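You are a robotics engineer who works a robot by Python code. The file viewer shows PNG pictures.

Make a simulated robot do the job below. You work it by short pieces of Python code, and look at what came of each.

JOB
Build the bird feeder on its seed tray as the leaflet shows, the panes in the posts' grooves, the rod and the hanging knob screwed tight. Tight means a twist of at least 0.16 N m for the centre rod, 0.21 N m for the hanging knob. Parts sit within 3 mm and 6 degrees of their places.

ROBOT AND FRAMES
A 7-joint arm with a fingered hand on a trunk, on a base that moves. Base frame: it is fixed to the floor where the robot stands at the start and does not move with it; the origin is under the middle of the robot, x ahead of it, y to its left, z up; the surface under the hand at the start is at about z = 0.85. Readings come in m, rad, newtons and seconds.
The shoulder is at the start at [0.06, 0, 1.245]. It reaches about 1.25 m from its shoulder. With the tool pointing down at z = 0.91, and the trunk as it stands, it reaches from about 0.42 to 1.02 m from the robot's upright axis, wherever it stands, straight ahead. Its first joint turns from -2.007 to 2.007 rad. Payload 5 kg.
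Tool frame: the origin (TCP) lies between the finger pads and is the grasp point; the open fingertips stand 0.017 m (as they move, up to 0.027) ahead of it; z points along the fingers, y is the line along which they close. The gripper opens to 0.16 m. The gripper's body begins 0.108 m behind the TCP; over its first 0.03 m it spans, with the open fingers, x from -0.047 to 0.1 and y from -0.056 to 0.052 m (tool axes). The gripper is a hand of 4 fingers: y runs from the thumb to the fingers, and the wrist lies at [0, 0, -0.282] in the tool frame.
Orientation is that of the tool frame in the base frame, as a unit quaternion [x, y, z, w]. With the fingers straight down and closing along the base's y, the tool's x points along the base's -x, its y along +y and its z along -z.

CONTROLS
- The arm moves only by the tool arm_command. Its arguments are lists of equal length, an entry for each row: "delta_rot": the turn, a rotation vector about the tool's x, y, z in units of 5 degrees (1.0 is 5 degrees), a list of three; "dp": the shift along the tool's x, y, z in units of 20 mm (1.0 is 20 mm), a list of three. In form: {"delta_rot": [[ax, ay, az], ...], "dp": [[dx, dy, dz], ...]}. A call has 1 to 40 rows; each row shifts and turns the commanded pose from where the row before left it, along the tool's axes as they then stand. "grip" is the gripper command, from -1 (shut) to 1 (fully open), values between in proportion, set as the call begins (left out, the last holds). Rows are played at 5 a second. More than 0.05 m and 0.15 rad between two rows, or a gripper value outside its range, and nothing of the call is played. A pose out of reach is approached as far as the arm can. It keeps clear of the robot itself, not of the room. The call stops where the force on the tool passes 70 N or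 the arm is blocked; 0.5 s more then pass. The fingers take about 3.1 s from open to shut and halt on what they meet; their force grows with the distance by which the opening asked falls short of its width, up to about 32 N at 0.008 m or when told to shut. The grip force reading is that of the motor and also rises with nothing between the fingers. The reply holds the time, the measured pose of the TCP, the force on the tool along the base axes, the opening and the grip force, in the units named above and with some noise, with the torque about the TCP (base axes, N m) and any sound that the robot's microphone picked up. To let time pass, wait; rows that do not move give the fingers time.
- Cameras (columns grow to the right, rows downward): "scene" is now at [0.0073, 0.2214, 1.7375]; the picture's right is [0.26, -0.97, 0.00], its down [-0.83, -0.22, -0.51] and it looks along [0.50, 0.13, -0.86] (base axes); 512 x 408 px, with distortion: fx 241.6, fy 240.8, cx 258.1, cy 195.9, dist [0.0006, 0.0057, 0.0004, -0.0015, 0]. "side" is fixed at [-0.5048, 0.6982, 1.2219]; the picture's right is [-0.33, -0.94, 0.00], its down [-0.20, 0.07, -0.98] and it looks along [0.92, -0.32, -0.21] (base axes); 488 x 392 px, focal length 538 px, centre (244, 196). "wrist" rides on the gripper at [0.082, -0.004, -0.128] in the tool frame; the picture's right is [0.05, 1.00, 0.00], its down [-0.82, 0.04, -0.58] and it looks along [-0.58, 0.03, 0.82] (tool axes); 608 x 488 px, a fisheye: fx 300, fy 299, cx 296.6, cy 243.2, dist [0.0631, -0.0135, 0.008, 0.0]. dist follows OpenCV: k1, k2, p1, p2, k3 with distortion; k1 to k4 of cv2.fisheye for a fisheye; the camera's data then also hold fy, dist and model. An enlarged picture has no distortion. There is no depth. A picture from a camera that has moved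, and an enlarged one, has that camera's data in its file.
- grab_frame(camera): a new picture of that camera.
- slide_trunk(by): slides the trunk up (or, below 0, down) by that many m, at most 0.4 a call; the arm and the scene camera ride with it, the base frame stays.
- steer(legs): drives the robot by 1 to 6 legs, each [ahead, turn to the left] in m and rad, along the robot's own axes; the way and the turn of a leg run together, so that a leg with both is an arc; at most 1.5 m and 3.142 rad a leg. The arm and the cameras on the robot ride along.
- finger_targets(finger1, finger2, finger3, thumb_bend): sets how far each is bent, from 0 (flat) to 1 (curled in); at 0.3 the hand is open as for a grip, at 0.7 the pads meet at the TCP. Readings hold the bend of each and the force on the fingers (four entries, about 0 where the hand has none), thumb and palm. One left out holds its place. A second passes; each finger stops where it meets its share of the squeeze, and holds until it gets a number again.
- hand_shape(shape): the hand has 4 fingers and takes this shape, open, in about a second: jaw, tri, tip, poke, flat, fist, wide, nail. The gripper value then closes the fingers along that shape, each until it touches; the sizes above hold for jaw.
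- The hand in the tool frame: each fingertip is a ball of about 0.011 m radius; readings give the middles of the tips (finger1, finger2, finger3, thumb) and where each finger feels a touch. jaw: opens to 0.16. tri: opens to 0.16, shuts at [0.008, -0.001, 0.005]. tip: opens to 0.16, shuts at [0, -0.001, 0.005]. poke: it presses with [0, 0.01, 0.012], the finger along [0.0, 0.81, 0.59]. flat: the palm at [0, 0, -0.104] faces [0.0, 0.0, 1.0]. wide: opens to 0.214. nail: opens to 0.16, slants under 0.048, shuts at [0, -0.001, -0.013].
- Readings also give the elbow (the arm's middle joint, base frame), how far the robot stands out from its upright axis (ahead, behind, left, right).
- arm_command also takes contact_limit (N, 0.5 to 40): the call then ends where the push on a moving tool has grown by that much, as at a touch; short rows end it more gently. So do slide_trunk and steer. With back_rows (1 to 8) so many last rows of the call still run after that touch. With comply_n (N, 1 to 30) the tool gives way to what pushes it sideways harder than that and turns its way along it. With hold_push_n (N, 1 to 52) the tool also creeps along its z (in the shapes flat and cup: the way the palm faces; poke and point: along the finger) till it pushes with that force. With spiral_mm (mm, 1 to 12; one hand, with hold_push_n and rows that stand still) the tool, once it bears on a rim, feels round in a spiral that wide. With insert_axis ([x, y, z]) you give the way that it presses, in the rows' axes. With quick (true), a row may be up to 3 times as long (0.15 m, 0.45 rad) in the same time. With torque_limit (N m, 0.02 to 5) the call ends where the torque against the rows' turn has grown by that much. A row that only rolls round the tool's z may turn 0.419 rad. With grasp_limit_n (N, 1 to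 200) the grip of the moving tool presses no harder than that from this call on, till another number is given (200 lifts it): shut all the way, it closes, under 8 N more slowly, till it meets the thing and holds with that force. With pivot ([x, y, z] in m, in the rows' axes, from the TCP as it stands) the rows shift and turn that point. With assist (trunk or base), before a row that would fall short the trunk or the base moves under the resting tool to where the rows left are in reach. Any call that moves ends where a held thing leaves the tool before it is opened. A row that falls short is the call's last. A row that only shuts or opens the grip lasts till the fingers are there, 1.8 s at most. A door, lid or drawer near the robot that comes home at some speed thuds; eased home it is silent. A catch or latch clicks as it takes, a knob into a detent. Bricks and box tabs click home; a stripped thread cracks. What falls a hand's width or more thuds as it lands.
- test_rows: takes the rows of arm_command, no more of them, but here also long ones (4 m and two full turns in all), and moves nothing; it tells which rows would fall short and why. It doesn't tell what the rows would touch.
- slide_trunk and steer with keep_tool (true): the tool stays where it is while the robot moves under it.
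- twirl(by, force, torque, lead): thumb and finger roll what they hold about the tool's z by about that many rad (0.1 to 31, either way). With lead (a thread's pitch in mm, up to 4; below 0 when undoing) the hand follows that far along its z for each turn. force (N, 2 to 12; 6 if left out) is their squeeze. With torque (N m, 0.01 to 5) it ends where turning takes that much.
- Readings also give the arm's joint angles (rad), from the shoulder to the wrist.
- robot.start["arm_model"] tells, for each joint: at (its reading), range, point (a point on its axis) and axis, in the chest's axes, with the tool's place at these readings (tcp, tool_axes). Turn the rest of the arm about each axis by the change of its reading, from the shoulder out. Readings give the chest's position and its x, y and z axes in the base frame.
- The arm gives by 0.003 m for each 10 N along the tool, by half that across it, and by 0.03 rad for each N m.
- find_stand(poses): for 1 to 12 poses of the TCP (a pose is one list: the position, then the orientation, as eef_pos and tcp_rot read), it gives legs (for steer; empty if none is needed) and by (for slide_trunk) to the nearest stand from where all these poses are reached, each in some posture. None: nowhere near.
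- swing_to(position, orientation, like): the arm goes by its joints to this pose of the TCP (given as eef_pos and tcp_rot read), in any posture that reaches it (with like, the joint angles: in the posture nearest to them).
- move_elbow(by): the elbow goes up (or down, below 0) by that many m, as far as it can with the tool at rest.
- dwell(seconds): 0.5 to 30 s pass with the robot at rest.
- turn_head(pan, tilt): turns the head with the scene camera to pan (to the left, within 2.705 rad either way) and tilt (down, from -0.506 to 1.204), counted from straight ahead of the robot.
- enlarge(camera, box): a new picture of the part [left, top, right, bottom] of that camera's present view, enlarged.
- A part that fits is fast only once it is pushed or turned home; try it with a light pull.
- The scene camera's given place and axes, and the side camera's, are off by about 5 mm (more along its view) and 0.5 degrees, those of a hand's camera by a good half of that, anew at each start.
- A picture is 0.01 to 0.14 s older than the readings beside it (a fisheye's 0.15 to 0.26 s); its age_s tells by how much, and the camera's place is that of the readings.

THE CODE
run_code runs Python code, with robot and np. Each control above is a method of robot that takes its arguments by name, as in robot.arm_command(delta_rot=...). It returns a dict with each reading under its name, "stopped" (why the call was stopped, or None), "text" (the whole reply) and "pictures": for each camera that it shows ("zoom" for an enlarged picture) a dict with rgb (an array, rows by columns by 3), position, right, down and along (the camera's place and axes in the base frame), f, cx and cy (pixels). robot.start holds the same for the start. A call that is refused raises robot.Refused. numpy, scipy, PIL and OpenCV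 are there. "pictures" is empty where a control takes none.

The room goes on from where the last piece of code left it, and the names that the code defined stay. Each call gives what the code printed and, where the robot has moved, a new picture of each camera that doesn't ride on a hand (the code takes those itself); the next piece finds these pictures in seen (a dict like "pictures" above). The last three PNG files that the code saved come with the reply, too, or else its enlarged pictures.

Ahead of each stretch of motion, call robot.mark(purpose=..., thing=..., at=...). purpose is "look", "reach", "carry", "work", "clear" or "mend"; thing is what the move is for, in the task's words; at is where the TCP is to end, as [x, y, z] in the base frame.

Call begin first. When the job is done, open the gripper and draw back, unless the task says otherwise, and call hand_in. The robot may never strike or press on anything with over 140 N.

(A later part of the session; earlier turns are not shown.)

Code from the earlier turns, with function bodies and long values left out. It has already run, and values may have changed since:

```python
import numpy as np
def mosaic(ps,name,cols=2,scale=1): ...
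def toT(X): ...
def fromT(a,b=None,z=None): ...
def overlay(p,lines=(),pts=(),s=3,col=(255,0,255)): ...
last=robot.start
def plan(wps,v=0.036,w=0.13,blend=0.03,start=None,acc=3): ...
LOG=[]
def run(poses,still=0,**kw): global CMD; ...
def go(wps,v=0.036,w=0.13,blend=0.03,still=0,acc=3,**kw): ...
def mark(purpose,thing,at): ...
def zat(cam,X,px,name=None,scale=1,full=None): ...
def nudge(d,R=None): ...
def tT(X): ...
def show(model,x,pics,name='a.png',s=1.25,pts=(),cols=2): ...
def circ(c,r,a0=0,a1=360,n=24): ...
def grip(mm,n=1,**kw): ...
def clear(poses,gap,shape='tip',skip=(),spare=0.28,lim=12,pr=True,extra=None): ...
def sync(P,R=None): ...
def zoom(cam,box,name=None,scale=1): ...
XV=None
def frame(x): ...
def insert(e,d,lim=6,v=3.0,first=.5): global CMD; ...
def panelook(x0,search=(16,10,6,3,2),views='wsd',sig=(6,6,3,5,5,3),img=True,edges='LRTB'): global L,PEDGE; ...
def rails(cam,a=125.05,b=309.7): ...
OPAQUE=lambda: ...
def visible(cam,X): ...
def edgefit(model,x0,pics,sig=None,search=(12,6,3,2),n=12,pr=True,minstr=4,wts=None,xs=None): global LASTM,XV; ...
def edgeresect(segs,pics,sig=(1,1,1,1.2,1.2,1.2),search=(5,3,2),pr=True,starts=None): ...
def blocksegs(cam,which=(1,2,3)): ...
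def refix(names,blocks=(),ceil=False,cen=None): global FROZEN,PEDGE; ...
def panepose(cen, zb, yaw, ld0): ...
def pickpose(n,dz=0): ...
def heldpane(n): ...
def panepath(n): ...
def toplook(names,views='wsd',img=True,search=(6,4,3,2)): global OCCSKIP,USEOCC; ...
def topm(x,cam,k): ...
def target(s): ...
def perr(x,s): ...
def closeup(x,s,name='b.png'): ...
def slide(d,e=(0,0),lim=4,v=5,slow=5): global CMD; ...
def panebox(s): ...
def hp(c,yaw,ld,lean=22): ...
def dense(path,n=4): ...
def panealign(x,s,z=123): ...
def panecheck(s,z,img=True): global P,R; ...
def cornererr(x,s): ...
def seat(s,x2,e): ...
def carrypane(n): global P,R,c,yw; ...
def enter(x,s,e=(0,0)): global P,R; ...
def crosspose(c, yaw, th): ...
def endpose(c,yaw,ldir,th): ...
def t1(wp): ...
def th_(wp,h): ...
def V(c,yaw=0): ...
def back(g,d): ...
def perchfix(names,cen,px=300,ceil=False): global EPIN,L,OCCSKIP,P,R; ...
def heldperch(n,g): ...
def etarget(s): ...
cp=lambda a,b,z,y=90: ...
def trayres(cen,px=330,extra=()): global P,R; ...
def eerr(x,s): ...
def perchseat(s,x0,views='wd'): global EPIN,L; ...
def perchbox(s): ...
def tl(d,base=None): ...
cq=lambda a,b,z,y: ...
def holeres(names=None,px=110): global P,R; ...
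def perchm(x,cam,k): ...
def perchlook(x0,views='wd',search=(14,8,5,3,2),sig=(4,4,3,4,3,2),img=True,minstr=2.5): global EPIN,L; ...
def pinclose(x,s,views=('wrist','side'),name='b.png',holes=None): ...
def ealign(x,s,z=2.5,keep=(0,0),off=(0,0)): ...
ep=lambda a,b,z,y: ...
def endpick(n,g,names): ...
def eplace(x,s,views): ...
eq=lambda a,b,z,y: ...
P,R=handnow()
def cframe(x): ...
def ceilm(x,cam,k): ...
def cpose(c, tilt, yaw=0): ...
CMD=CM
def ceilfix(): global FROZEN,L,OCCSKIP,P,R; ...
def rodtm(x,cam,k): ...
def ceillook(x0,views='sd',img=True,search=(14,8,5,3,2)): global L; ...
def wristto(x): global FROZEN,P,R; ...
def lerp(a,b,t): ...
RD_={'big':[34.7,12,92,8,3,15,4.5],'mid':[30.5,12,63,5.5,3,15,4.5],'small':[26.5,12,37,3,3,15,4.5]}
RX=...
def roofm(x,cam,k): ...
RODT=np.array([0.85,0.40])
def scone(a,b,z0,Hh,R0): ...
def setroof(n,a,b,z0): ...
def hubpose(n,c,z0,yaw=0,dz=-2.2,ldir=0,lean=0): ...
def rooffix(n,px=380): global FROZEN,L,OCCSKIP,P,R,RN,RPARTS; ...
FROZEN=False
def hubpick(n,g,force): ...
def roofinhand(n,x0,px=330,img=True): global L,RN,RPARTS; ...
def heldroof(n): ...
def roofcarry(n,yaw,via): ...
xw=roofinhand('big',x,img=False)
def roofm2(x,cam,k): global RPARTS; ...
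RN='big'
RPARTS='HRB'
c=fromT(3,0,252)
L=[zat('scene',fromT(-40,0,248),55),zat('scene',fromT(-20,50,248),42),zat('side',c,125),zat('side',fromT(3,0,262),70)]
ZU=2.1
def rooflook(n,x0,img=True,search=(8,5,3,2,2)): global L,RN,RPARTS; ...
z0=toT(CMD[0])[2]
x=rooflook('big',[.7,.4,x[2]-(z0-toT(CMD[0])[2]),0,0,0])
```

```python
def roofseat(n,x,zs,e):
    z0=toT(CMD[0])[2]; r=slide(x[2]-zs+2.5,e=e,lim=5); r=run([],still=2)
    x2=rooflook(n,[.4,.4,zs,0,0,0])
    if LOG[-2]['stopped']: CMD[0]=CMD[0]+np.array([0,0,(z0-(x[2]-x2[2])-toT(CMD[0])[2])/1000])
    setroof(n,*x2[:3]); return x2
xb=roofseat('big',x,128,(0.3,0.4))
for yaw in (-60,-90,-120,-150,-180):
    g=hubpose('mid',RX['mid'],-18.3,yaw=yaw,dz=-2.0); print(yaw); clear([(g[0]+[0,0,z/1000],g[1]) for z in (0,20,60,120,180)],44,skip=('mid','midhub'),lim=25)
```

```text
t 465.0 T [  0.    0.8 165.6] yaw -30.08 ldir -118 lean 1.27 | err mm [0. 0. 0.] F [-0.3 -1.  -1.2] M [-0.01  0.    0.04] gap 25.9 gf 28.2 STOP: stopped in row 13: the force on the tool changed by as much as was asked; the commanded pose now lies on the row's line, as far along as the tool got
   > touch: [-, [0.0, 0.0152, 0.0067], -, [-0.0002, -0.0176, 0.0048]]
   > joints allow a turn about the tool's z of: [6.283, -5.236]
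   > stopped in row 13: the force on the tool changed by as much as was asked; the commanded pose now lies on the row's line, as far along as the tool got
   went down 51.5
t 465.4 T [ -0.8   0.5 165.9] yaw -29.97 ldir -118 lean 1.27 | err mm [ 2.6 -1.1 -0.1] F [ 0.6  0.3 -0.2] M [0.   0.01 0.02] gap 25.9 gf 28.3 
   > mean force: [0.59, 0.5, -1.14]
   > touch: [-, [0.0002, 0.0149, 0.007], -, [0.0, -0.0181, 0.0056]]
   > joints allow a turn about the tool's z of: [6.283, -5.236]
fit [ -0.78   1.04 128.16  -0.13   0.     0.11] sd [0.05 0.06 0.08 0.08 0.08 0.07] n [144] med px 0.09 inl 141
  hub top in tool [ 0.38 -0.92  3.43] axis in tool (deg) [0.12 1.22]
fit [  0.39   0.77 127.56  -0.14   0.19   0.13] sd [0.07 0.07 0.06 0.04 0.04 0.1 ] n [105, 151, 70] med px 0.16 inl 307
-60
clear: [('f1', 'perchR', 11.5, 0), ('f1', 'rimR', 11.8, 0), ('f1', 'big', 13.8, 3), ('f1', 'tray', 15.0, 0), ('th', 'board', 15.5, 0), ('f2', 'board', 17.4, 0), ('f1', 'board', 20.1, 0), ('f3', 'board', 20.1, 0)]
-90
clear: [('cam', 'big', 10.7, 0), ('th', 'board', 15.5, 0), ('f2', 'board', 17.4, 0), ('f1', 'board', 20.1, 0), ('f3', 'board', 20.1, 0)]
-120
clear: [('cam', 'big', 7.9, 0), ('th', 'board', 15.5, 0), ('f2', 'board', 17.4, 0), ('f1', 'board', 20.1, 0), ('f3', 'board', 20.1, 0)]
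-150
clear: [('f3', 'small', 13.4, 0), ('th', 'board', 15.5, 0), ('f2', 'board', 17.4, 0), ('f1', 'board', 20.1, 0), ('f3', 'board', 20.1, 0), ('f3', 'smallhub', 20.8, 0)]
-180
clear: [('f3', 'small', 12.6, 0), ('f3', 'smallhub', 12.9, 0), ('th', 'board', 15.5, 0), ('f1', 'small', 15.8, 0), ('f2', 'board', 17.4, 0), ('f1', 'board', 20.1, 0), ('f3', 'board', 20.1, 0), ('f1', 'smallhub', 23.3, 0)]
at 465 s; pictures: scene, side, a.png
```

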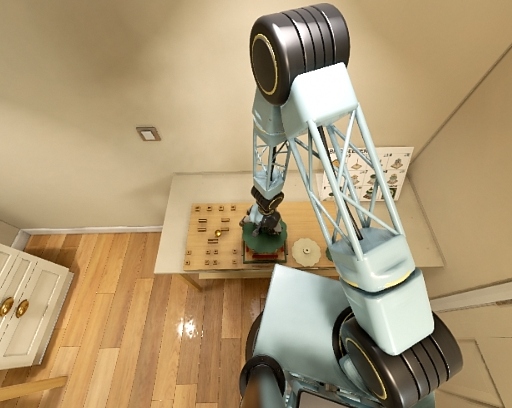

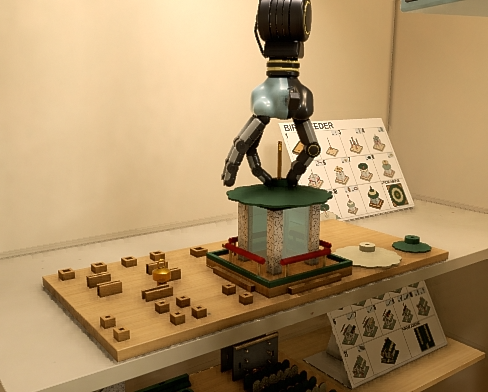

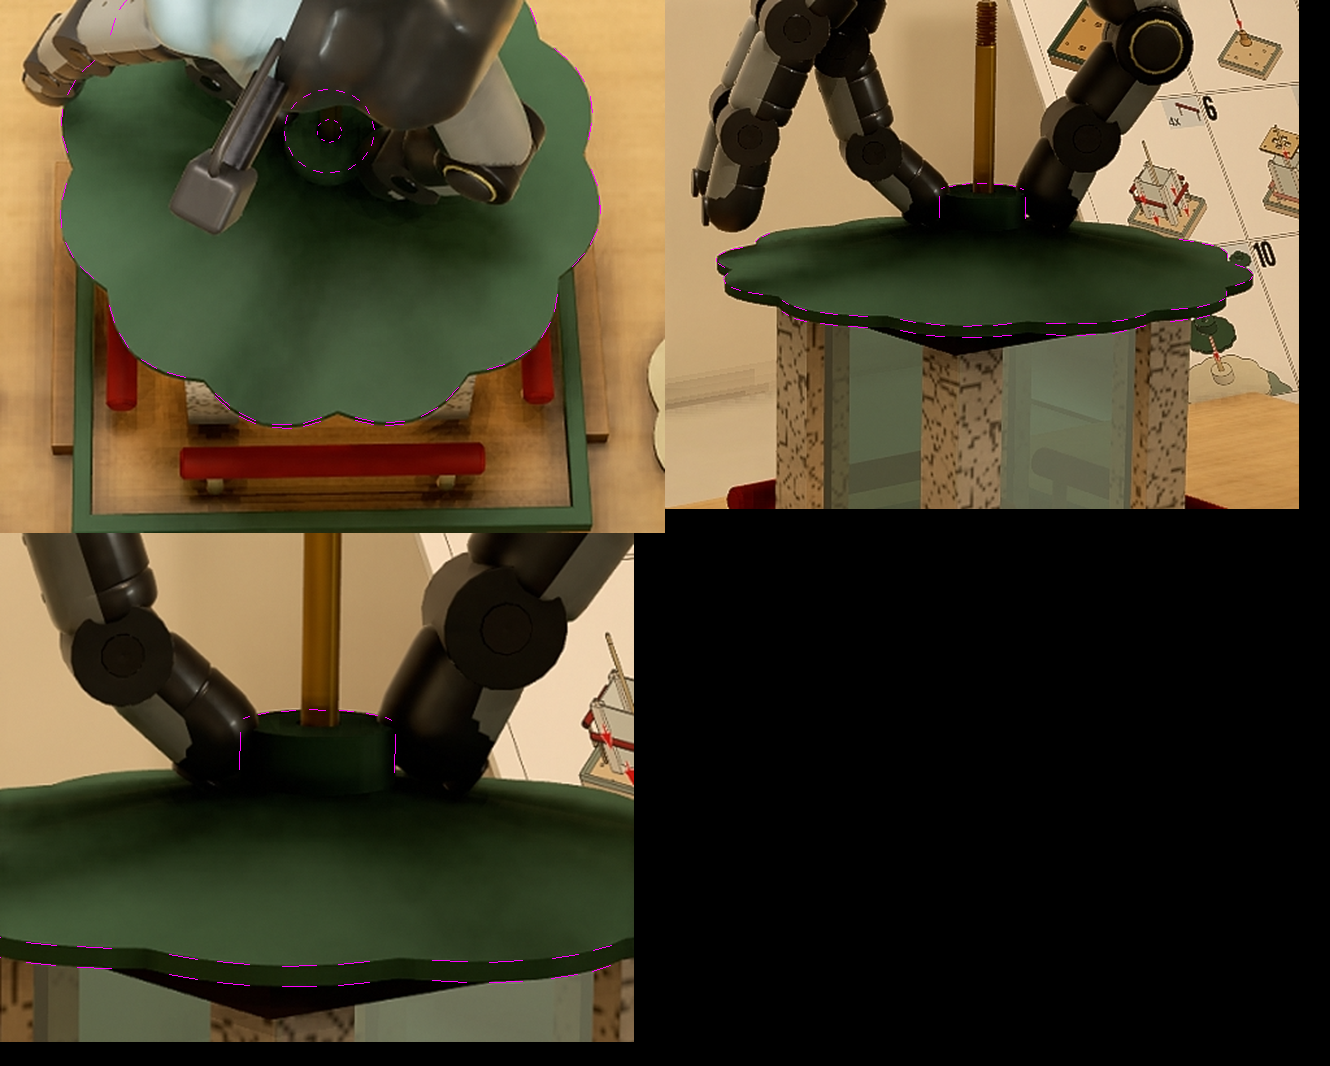

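```python
g=hubpose('mid',RX['mid'],-18.3,yaw=-60,dz=-2.0); hov=(g[0]+[0,0,.022],g[1])
wp=[nudge([0,0,108]),hubpose('mid',(-50,-190),225,yaw=-48),hubpose('mid',(-58,-222),100,yaw=-60),(g[0]+[0,0,.05],g[1]),hov]
path=plan(wp,v=0.036,w=0.13,blend=.022); o=clear(dense(path),44,lim=16); t=t1(path+[g]); print(len(path),t)
assert t.startswith('every')
mark('clear','big green roof',wp[0][0]); r=grip(44)
mark('reach','cream roof',g[0]); r=run(path,still=6)
rooffix('mid',px=300)
```

```text
clear: [('th', 'big', 4.4, 0), ('f2', 'bighub', 5.2, 0), ('f2', 'big', 5.5, 0), ('th', 'bighub', 7.4, 0), ('th', 'midhub', 13.5, 67)]
17 every row is in reach
t 467.1 T [ -1.1   0.6 166. ] yaw -29.97 ldir -118 lean 1.27 | err mm [ 2.3 -1.   0.8] F [ 0.5 -0.2  1.3] M [ 0.03 -0.02  0.01] gap 44.0 gf 0.0 
   > mean force: [0.59, -0.01, 0.24]
   > joints allow a turn about the tool's z of: [6.283, -5.236]
t 471.9 T [ -46.5 -197.3   37.7] yaw -60.07 ldir -140 lean 1.17 | err mm [ 1.2 -1.   1. ] F [ 0.2 -0.1  0.2] M [0.01 0.03 0.  ] gap 44.0 gf 0.1 
   > mean force: [0.06, 0.09, -0.22]
   > joints allow a turn about the tool's z of: [5.236, -2.443]
fit [ 0.91  0.9  -0.09 -0.47  1.41  0.98] sd [0.04 0.04 0.05 0.73 0.75 0.76] n [791] med px 0.10 inl 774
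  true hand [ -44.28 -196.2    36.51] yaw -59.79 ldir -134 lean 1.15 | cam-read [ -45.18 -197.11   36.6 ] | cmd [ -47.77 -196.3    36.71] yaw -60.00 ldir -150 lean 1.15
at 472 s; pictures: scene, side, a.png
```

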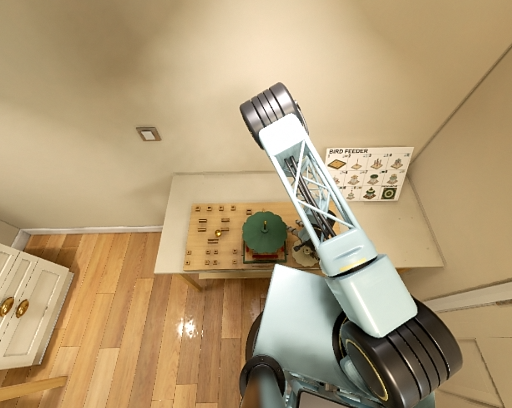

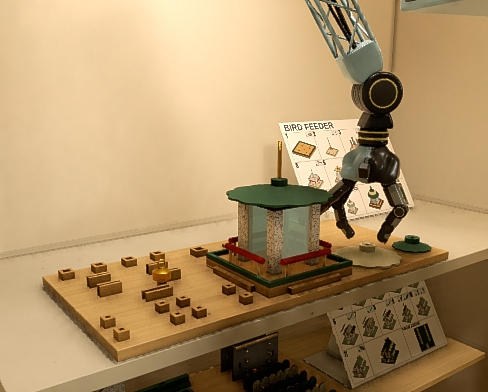

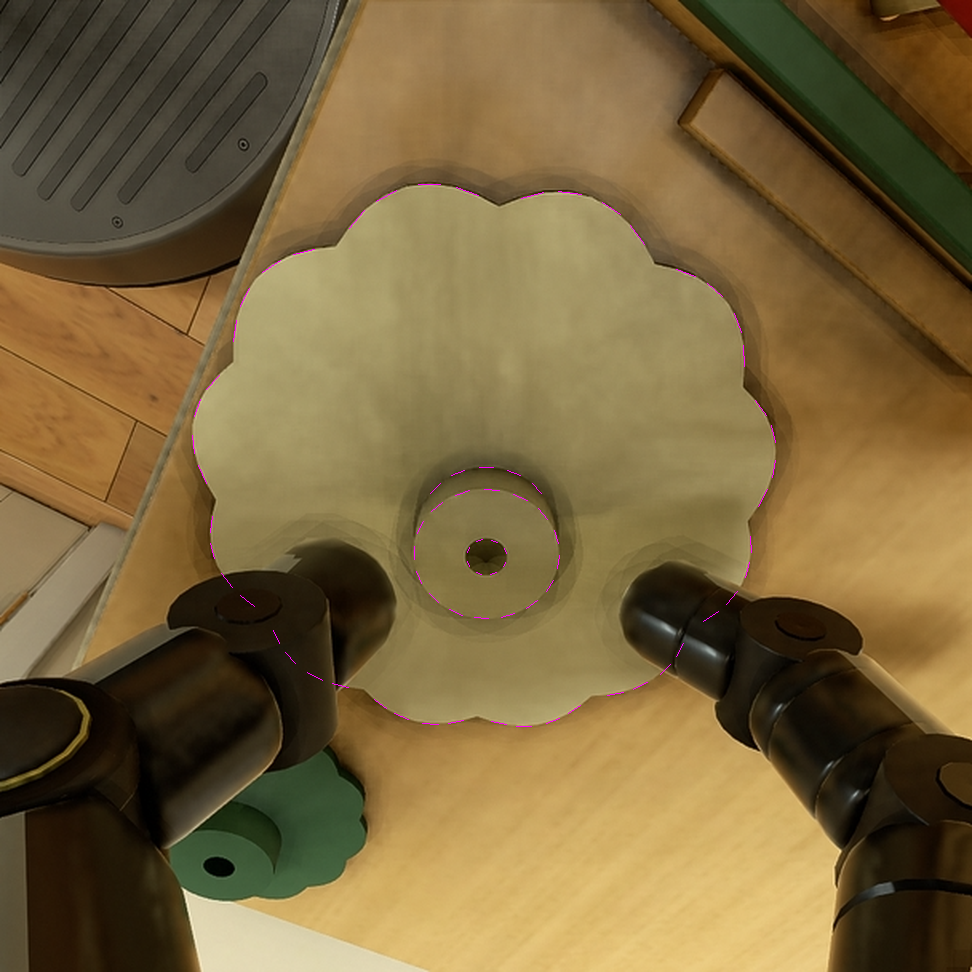

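```python
def hubpick(n,g,force):
    sync(P); g2=(g[0]-[0,0,.0003],g[1]); b0=tuple(CMD); ps=[]
    for t,u in ((.15,.5),(.4,.9),(.65,1),(.85,1),(.94,1),(1,1)):
        q=lerp(b0,g2,t); q[0][:2]=lerp(b0,g2,u)[0][:2]; ps.append(q)
    r=run(ps,contact_limit=3.5)
    if r['stopped']: CMD[:]=list(g)
    r=run([],still=2); rooffix(n,px=300)
    hubc=R.T@(fromT(*RX[n][:2],RD_[n][0]-18.3)-P)*1000; print('hub top in tool',hubc.round(2),last['finger forces'])
    if abs(hubc[0])<1.8 and hubc[2]<3.3:
        r=run([],still=6,grip=-1,grasp_limit_n=force); print(r['fingertips'],r['finger forces'],r['bend']); return r['gripper_force']>force*.7
    return False
ok=hubpick('mid',g,26)
if ok:
    mark('carry','cream roof',hubpose('mid',RODT,162,yaw=-60)[0])
    r=go([nudge([-1,-2,22])],v=0.008,acc=2,still=3); print(r['finger forces'])
    x=roofinhand('mid',RX['mid']+[0,-2,20,0,0,0],px=300)
```

```text
t 473.5 T [ -48.9 -196.6   15.5] yaw -60.07 ldir -140 lean 1.17 | err mm [-1.2 -0.3  1.1] F [-0.1 -0.3  0.7] M [0.01 0.01 0.  ] gap 44.0 gf 0.1 
   > joints allow a turn about the tool's z of: [5.236, -2.094]
t 474.0 T [ -49.6 -196.6   15.3] yaw -60.07 ldir -140 lean 1.17 | err mm [-1.8 -0.3  0.9] F [0.3 0.7 0.6] M [-0.01 -0.02 -0.01] gap 44.0 gf 0.1 
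   > mean force: [-0.12, 0.0, -0.18]
   > joints allow a turn about the tool's z of: [5.236, -2.094]
fit [-0.51 -0.37  0.11 -0.74  1.18  0.57] sd [0.03 0.03 0.05 0.67 0.73 0.7 ] n [721] med px 0.12 inl 678
  true hand [ -48.49 -196.43   14.58] yaw -59.77 ldir -134 lean 1.18 | cam-read [ -47.97 -196.06   14.47] | cmd [ -47.77 -196.3    14.41] yaw -60.00 ldir -150 lean 1.15
hub top in tool [-0.26 -0.87  2.58] [0.0, 0.0, 0.0, 0.0, 0.0, 0.0]
t 476.1 T [ -50.6 -196.9   15.8] yaw -60.07 ldir -140 lean 1.17 | err mm [-2.8 -0.6  1.4] F [-0.3 -1.1  2.7] M [-0.05 -0.04 -0.01] gap 26.3 gf 26.5 
   > mean force: [-0.18, -0.18, 2.21]
   > touch: [-, [-0.0005, 0.0156, 0.0096], -, [0.0001, -0.0204, 0.0071]]
   > joints allow a turn about the tool's z of: [5.236, -2.094]
[[0.029, 0.1027, 0.0025], [-0.0007, 0.0222, 0.0063], [-0.0305, 0.1051, 0.0002], [-0.0003, -0.0263, 0.0046]] [0.1, 25.6, 0.0, 0.0, 26.3, 0.0] [0.18, 0.64, 0.18, 0.63]
t 477.7 T [ -52.1 -197.7   36.1] yaw -60.07 ldir -140 lean 1.17 | err mm [-3.3  0.6 -0.3] F [-0.3  0.8 -0.6] M [-0.03 -0.01  0.01] gap 26.2 gf 25.8 
   > mean force: [-0.11, 0.17, -0.71]
   > touch: [-, [-0.0008, 0.0162, 0.0079], -, [0.0002, -0.0202, 0.0073]]
   > joints allow a turn about the tool's z of: [5.236, -2.443]
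[0.1, 25.0, 0.0, 0.1, 25.3, 0.0]
fit [ -48.73 -198.33    2.36    0.17   -0.     -0.25] sd [0.05 0.05 0.1  0.13 0.11 0.1 ] n [154] med px 0.16 inl 142
  hub top in tool [-0.36 -0.59  3.22] axis in tool (deg) [0.22 1.26]
at 478 s; pictures: scene, side, a.png
```

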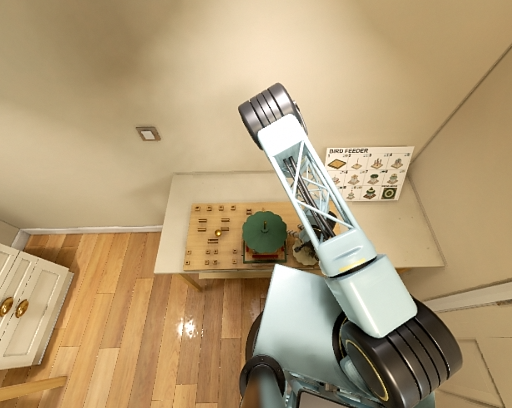

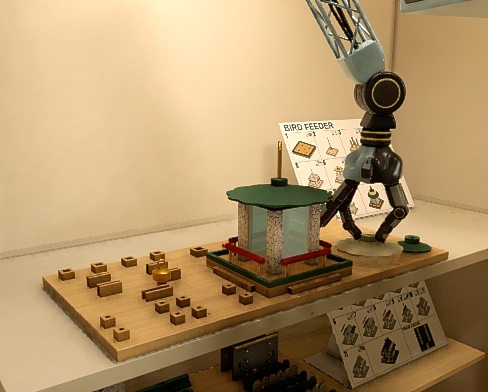

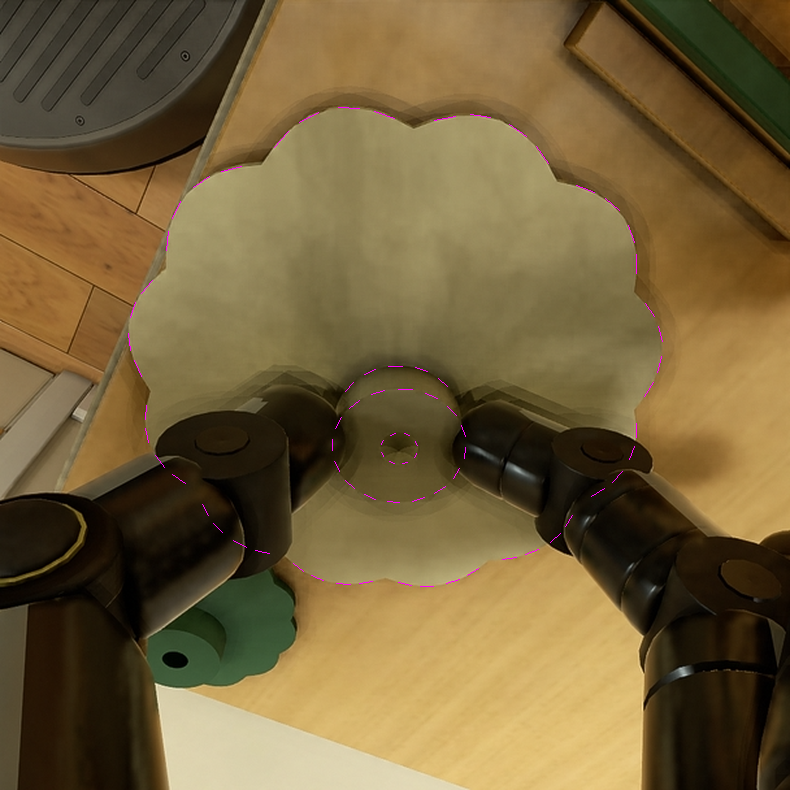

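```python
r=roofcarry('mid',-60,[((-58,-218),110),((-42,-170),255)])
x=rooflook('mid',[.8,.4,242,0,0,0])
```

```text
clear: [('held', 'rod', 9.9, 63)]
16 every row is in reach
t 482.5 T [  0.5   0.5 276.9] yaw -60.07 ldir -140 lean 1.17 | err mm [-1.7 -0.6  1.2] F [0.8 0.1 0.4] M [ 0.04 -0.02  0.  ] gap 26.3 gf 26.3 
   > mean force: [-0.17, 0.23, -0.66]
   > touch: [-, [-0.0001, 0.016, 0.0067], -, [-0.0003, -0.0178, 0.0068]]
   > joints allow a turn about the tool's z of: [1.047, -5.76]
fit [  1.52   0.42 243.91   0.12  -0.11  -0.57] sd [0.05 0.05 0.11 0.12 0.11 0.12] n [173] med px 0.13 inl 168
  hub top in tool [-0.27 -0.49  3.25] axis in tool (deg) [0.09 1.18]
fit [  2.66   0.59 242.46   0.26  -0.23  -0.42] sd [0.05 0.05 0.05 0.05 0.04 0.09] n [113, 121, 101] med px 0.18 inl 322
at 483 s; pictures: scene, side, a.png
```

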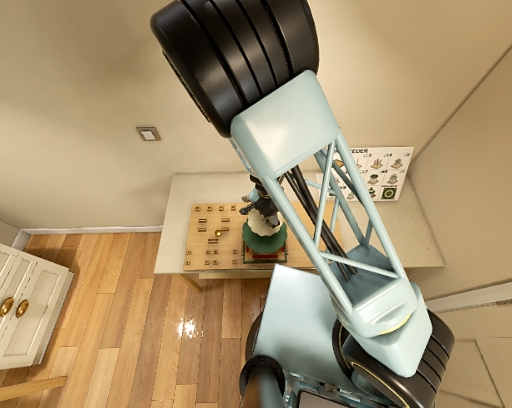

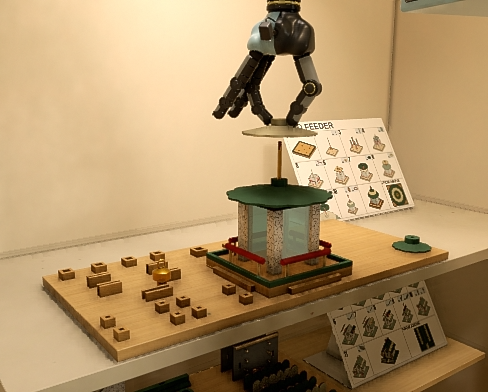

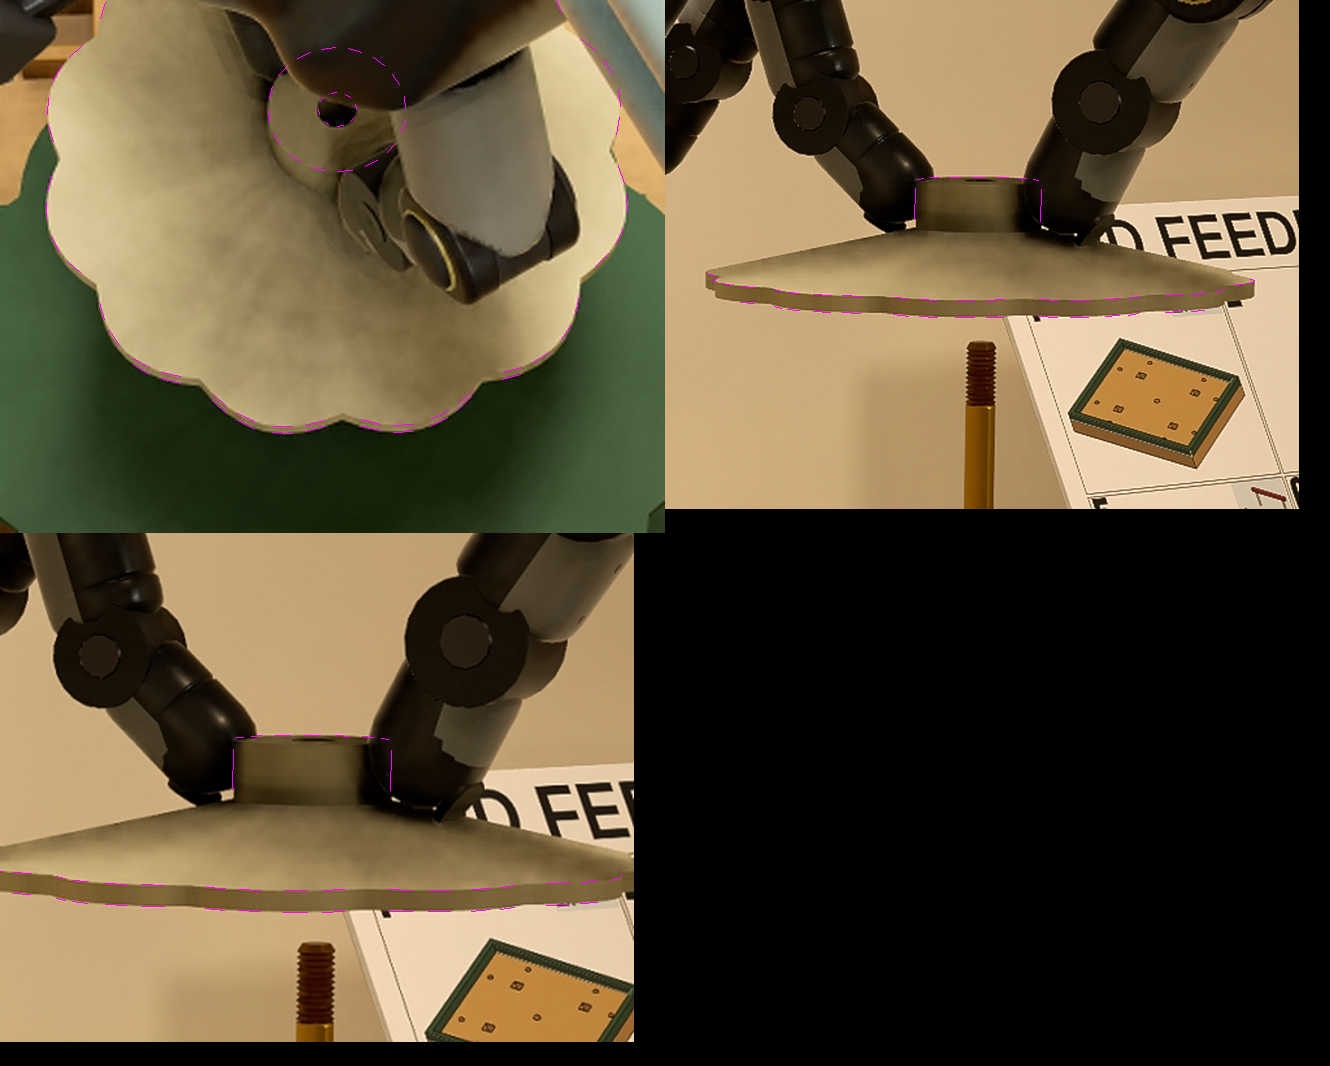

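```python
def roofthread(n,x,zs):
    e=x[:2]-RODT; dz=x[2]-235; k=1+0.5/max(np.linalg.norm(e),1)
    r=go([nudge([-e[0]*k,-e[1]*k,-dz*.45]),nudge([-e[0]*k,-e[1]*k,-dz])],v=0.005,acc=2,still=5,blend=.002)
    x=rooflook(n,[.85,.4,235,0,0,0]); e=x[:2]-RODT; print('left',e.round(2))
    if np.linalg.norm(e)>1.6: return x,False
    d=min(45,x[2]-zs-8); z0=toT(CMD[0])[2]; r=insert(e*.85,d,lim=3,v=4.5,first=.8)
    if r['stopped']: return rooflook(n,[.85,.4,232,0,0,0]),False
    x[2]-=d; return roofseat(n,x,zs,(0.2,0.1)),True
xm,ok=roofthread('mid',x,161.8); print(ok)
```

```text
t 484.2 T [ -0.9  -0.1 269.4] yaw -60.07 ldir -140 lean 1.17 | err mm [-0.7 -1.   1.2] F [-0.5 -0.  -0.2] M [ 0.03 -0.01  0.05] gap 26.3 gf 26.2 
   > mean force: [0.04, -0.12, -0.78]
   > touch: [-, [-0.0003, 0.0164, 0.0069], -, [0.0, -0.0178, 0.0057]]
   > joints allow a turn about the tool's z of: [1.047, -5.76]
fit [  0.23   0.64 236.18   0.11  -0.11  -0.45] sd [0.05 0.06 0.11 0.13 0.11 0.13] n [170] med px 0.14 inl 165
  hub top in tool [-0.26 -0.45  3.23] axis in tool (deg) [0.08 1.18]
fit [  0.59   0.56 235.25   0.26  -0.23  -0.4 ] sd [0.05 0.05 0.05 0.05 0.04 0.1 ] n [112, 123, 105] med px 0.21 inl 313
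left [-0.26  0.16]
t 487.3 T [  0.8   1.2 224.4] yaw -60.07 ldir -145 lean 1.20 | err mm [0.7 0.4 1.2] F [ 0.2  0.6 -1.3] M [0.01 0.03 0.01] gap 26.3 gf 26.1 
   > touch: [-, [-0.0003, 0.0166, 0.0073], -, [0.0006, -0.0182, 0.006]]
   > joints allow a turn about the tool's z of: [1.222, -5.76]
   went down 45.0
t 489.4 T [ -1.2  -0.3 194.5] yaw -59.96 ldir -143 lean 1.31 | err mm [-1.1 -1.   2.2] F [-0.4  1.3  3.7] M [ 0.02 -0.05  0.04] gap 26.6 gf 25.8 
   > touch: [-, [-0.001, 0.0162, 0.0084], -, [-0.0002, -0.0182, 0.0058]]
   > joints allow a turn about the tool's z of: [1.222, -5.76]
   went down 29.9
t 489.9 T [ -1.   -0.1 194.4] yaw -59.96 ldir -139 lean 1.28 | err mm [-0.8 -0.8  2.1] F [-0.4  0.5  2.6] M [0.02 0.   0.02] gap 26.6 gf 26.0 
   > mean force: [-1.21, 0.84, 3.41]
   > touch: [-, [-0.0012, 0.0164, 0.0082], -, [-0.0008, -0.0184, 0.006]]
   > joints allow a turn about the tool's z of: [1.222, -5.76]
fit [  0.01  -0.62 161.82   0.19  -0.1   -0.57] sd [0.06 0.06 0.11 0.13 0.11 0.13] n [164] med px 0.13 inl 145
  hub top in tool [-0.2  -0.17  3.08] axis in tool (deg) [0.06 1.39]
fit [  0.02   0.5  161.71   0.38  -0.02  -0.57] sd [0.09 0.08 0.07 0.05 0.06 0.14] n [79, 135, 103] med px 0.31 inl 243
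True
at 490 s; pictures: scene, side, a.png
```

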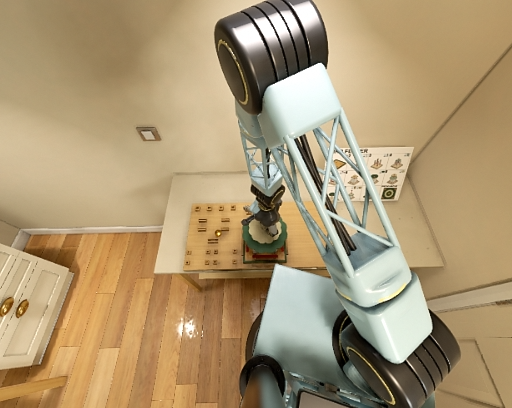

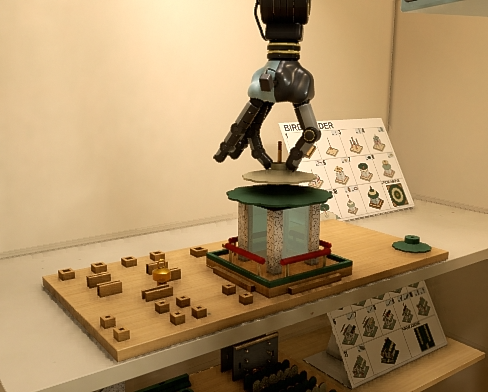

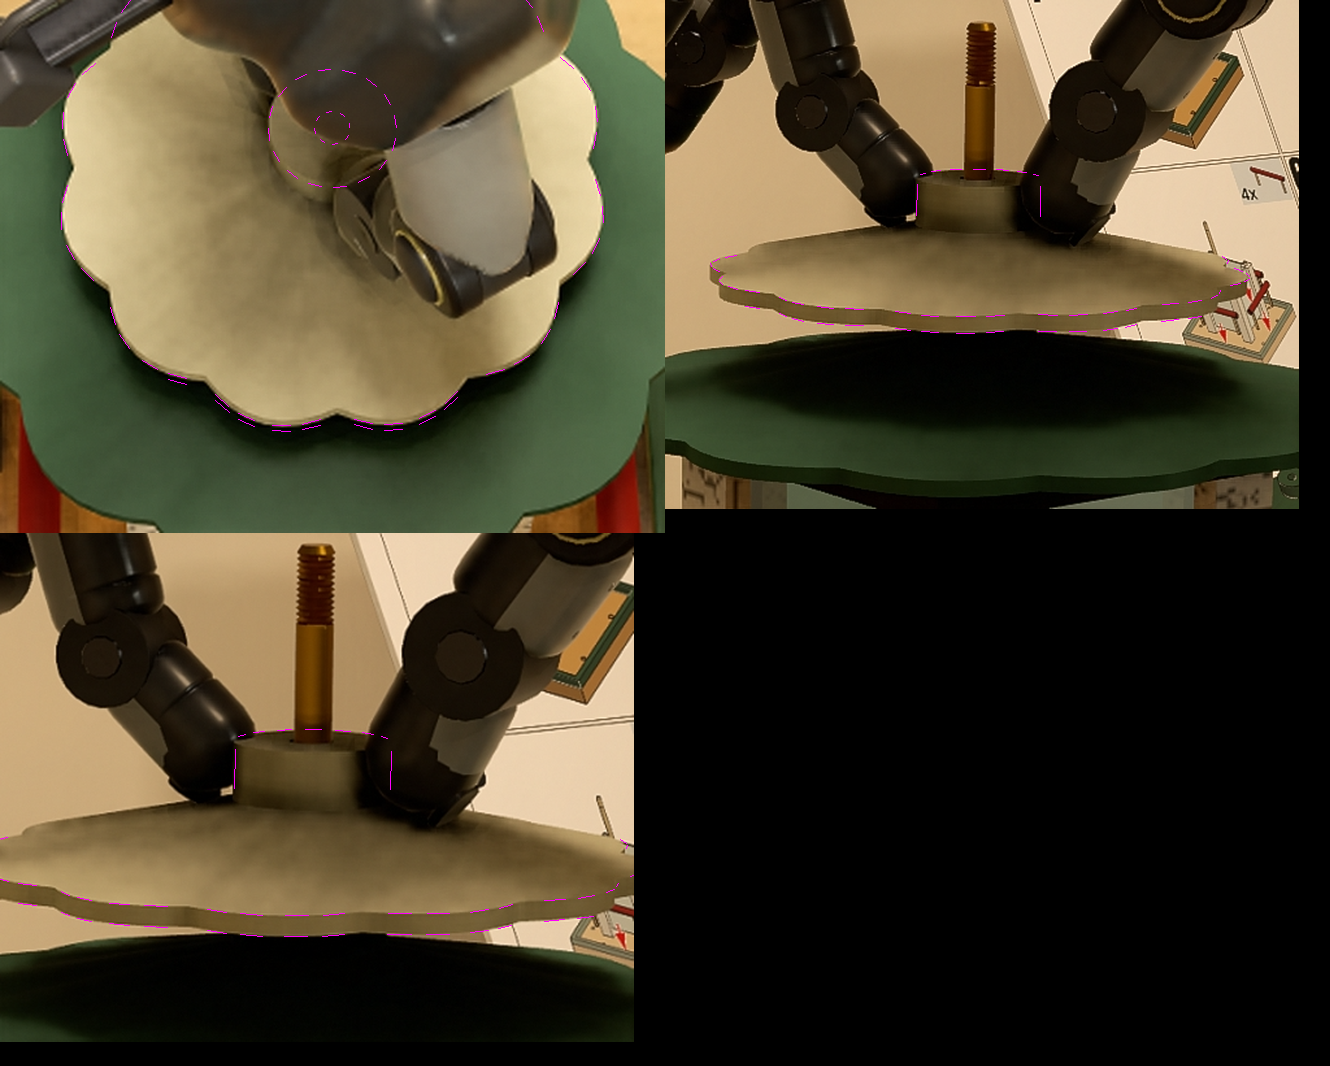

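```python
import inspect
from PIL import Image
s=robot.grab_frame(camera='scene')['pictures']['scene']; d=robot.grab_frame(camera='side')['pictures']['side']
Image.fromarray(s['rgb']).resize((1024,816),Image.LANCZOS).save('a.png'); Image.fromarray(d['rgb']).resize((976,784),Image.LANCZOS).save('b.png')
```

```text
at 490 s; pictures: a.png, b.png
```

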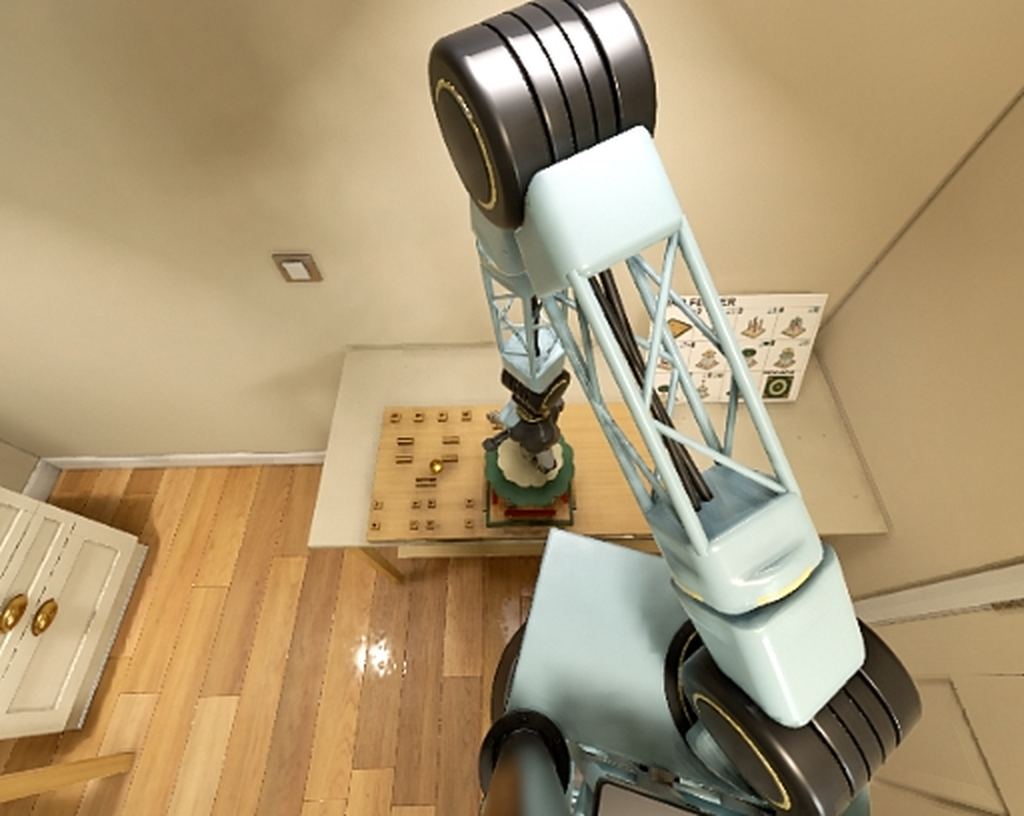

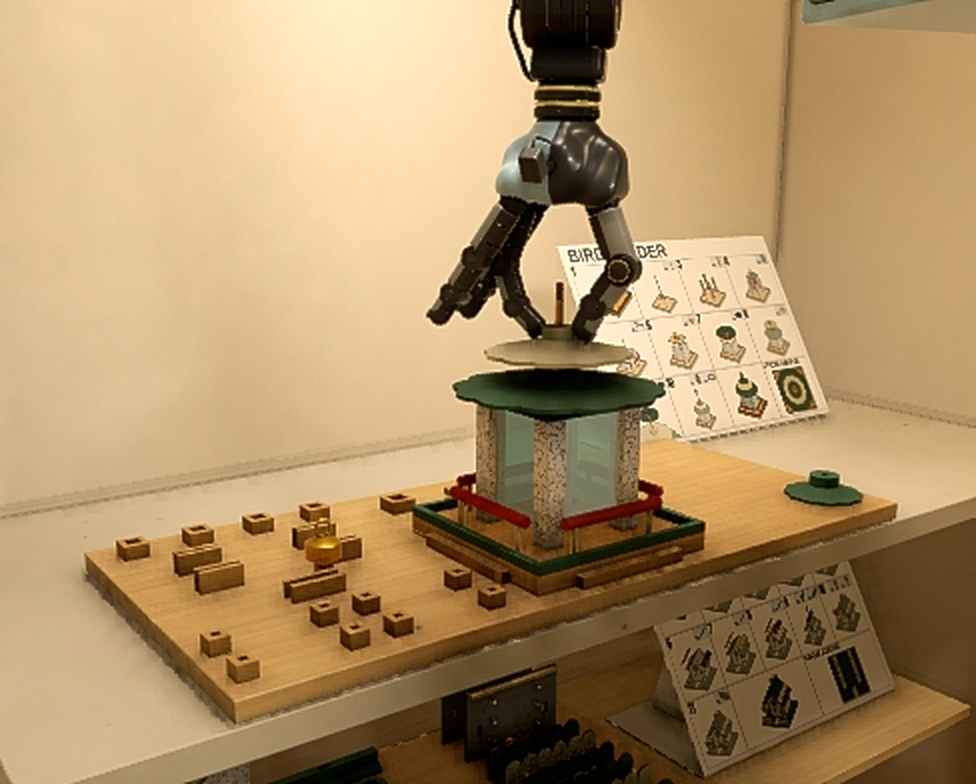

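```python
RN='small'; RPARTS='HRB'
L=[zat('side',tT(np.array([*RX['small'][:2],-8])),70)]
show(roofm,RX['small'],L,s=1.6,cols=1)
for yaw in (-60,-30):
    g=hubpose('small',RX['small'],-18.3,yaw=yaw,dz=-2.0); hov=(g[0]+[0,0,.022],g[1])
    wp=[nudge([0,0,72]),hubpose('small',(-30,-190),215,yaw=(yaw-60)/2),hubpose('small',(-57,-320),70,yaw=yaw),hov]
    path=plan(wp,v=0.036,blend=.04)
    print(yaw,len(path),t1(path)); o=clear(dense(path)[6:],44)
print(toT(g[0]))
```

```text
-60 17 every row is in reach
clear: all > 12
-30 17 every row is in reach
clear: all > 12
[ -58.771  -328.6688   10.5665]
at 490 s; pictures: scene, side, a.png
```

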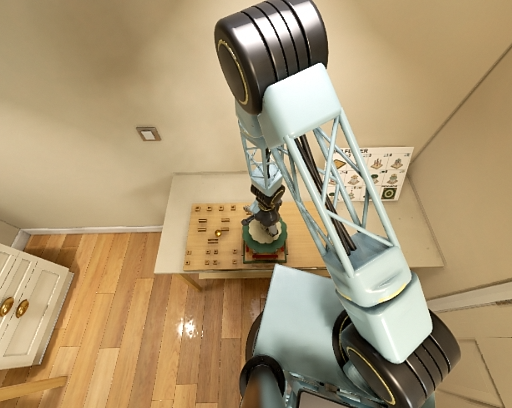

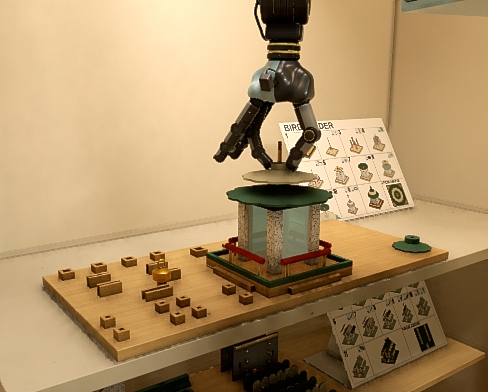

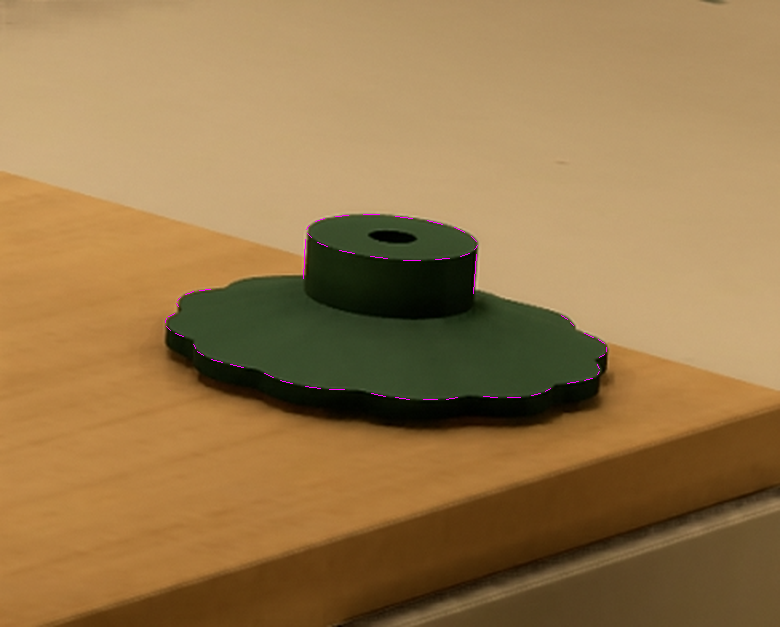

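```python
g=hubpose('small',RX['small'],-18.3,yaw=-60,dz=-2.0); hov=(g[0]+[0,0,.022],g[1])
mark('clear','middle roof',nudge([0,0,72])[0])
r=grip(44)
wp=[nudge([0,0,74]),hubpose('small',(-30,-190),215,yaw=-60),hubpose('small',(-57,-320),70,yaw=-60),hov]
path=plan(wp,v=0.036,blend=.03)
o=clear(dense(path),44,lim=15)
print([toT(p[0]).round(0) for p in path[:6]])
mark('reach','small roof',g[0])
r=run(path,still=6)
rooffix('small',px=300)
```

```text
t 491.6 T [  0.1  -1.3 193.3] yaw -59.85 ldir -140 lean 1.17 | err mm [ 0.3 -1.9  1. ] F [1.  1.  1.5] M [0.02 0.06 0.01] gap 40.1 gf 0.0 
   > mean force: [-0.43, 0.29, 2.73]
   > touch: [-, [-0.0013, 0.0178, 0.0101], -, [0.0004, -0.0339, 0.0186]]
   > joints allow a turn about the tool's z of: [1.222, -5.76]
clear: [('th', 'mid', 1.5, 0), ('f2', 'mid', 3.0, 0), ('th', 'midhub', 6.0, 0), ('f2', 'midhub', 6.1, 0), ('th', 'smallhub', 13.5, 67)]
[array([ -0.,   1., 204.]), array([ -0.,   1., 228.]), array([ -1.,  -5., 256.]), array([ -5., -31., 263.]), array([-10., -66., 258.]), array([ -15., -100.,  254.])]
t 496.5 T [ -59.2 -329.    34.5] yaw -59.85 ldir -140 lean 1.17 | err mm [-1.   0.2  1.9] F [ 0.6  0.7 -0.2] M [ 0.01 -0.01  0.02] gap 43.2 gf 0.0 
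   > mean force: [0.28, 0.0, -0.26]
   > joints allow a turn about the tool's z of: [5.585, -2.094]
fit [ 1.09  1.16 -1.16  0.39 -0.23  0.4 ] sd [0.05 0.06 0.11 0.95 0.96 1.09] n [710] med px 0.20 inl 610
  true hand [ -58.67 -328.54   32.62] yaw -59.76 ldir -138 lean 1.16 | cam-read [ -59.76 -329.7    33.79] | cmd [ -58.22 -329.22   32.57] yaw -60.00 ldir -150 lean 1.15
at 497 s; pictures: scene, side, a.png
```

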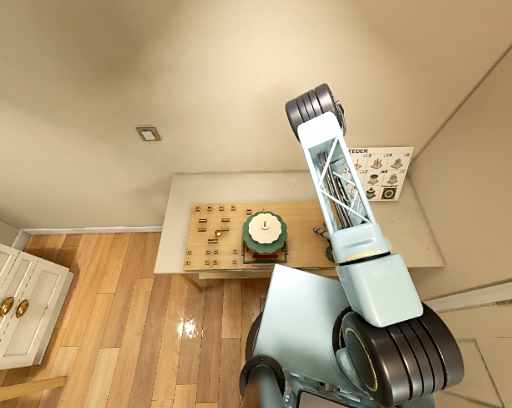

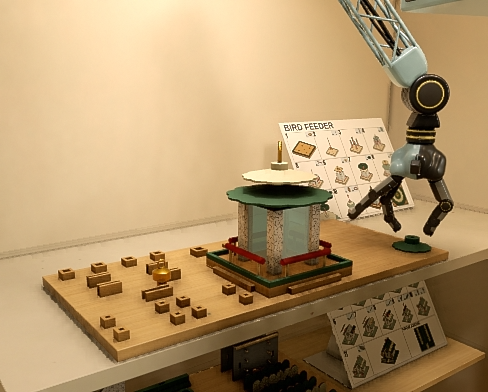

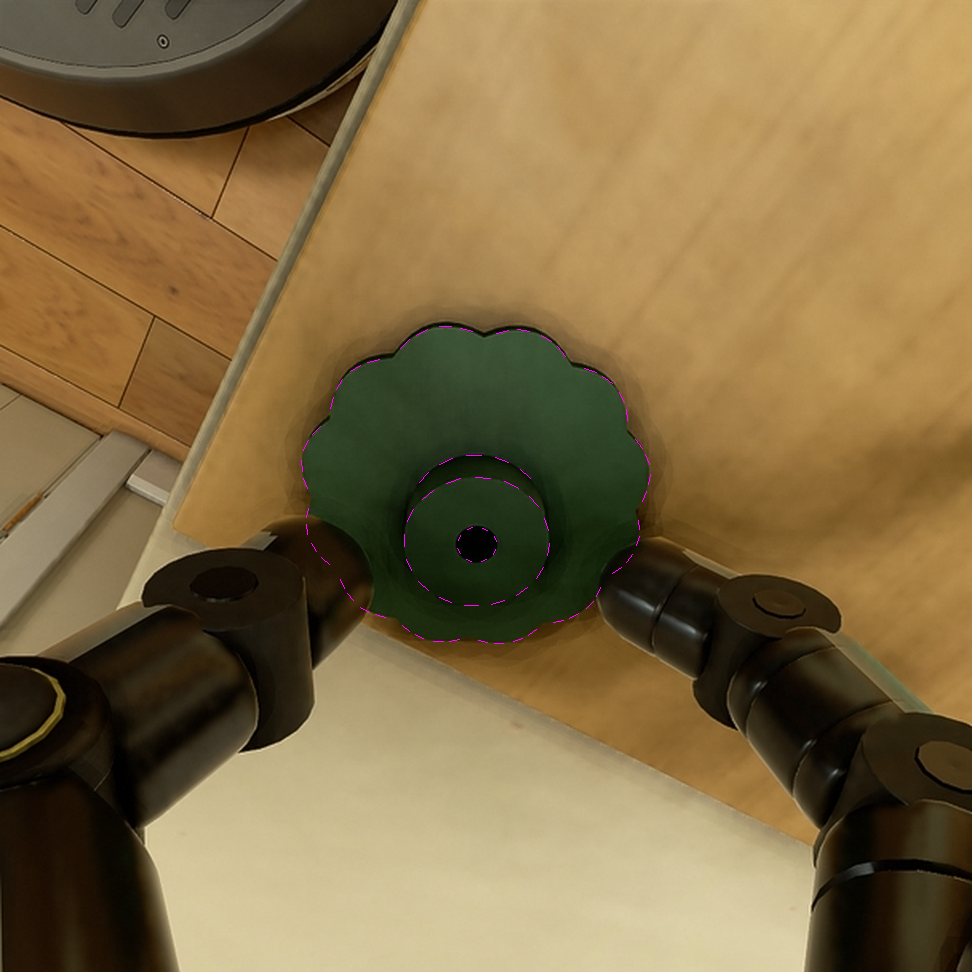

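```python
z1=zoom('side',[278,118,418,222],'a.png',1.5)
WS2=zat('scene',fromT(165,0,-9),22); KS2=zat('scene',fromT(46.5,223.6,10),30); KD2=zat('side',fromT(46.5,223.6,10),50); TOP=zat('scene',fromT(0,0,190),70)
mosaic([overlay(WS2,[tT(np.array(s)) for s in circ((165,0,-9),8)],s=1),KS2,KD2,TOP],'b.png',cols=2)
```

```text
at 497 s; pictures: a.png, b.png
```

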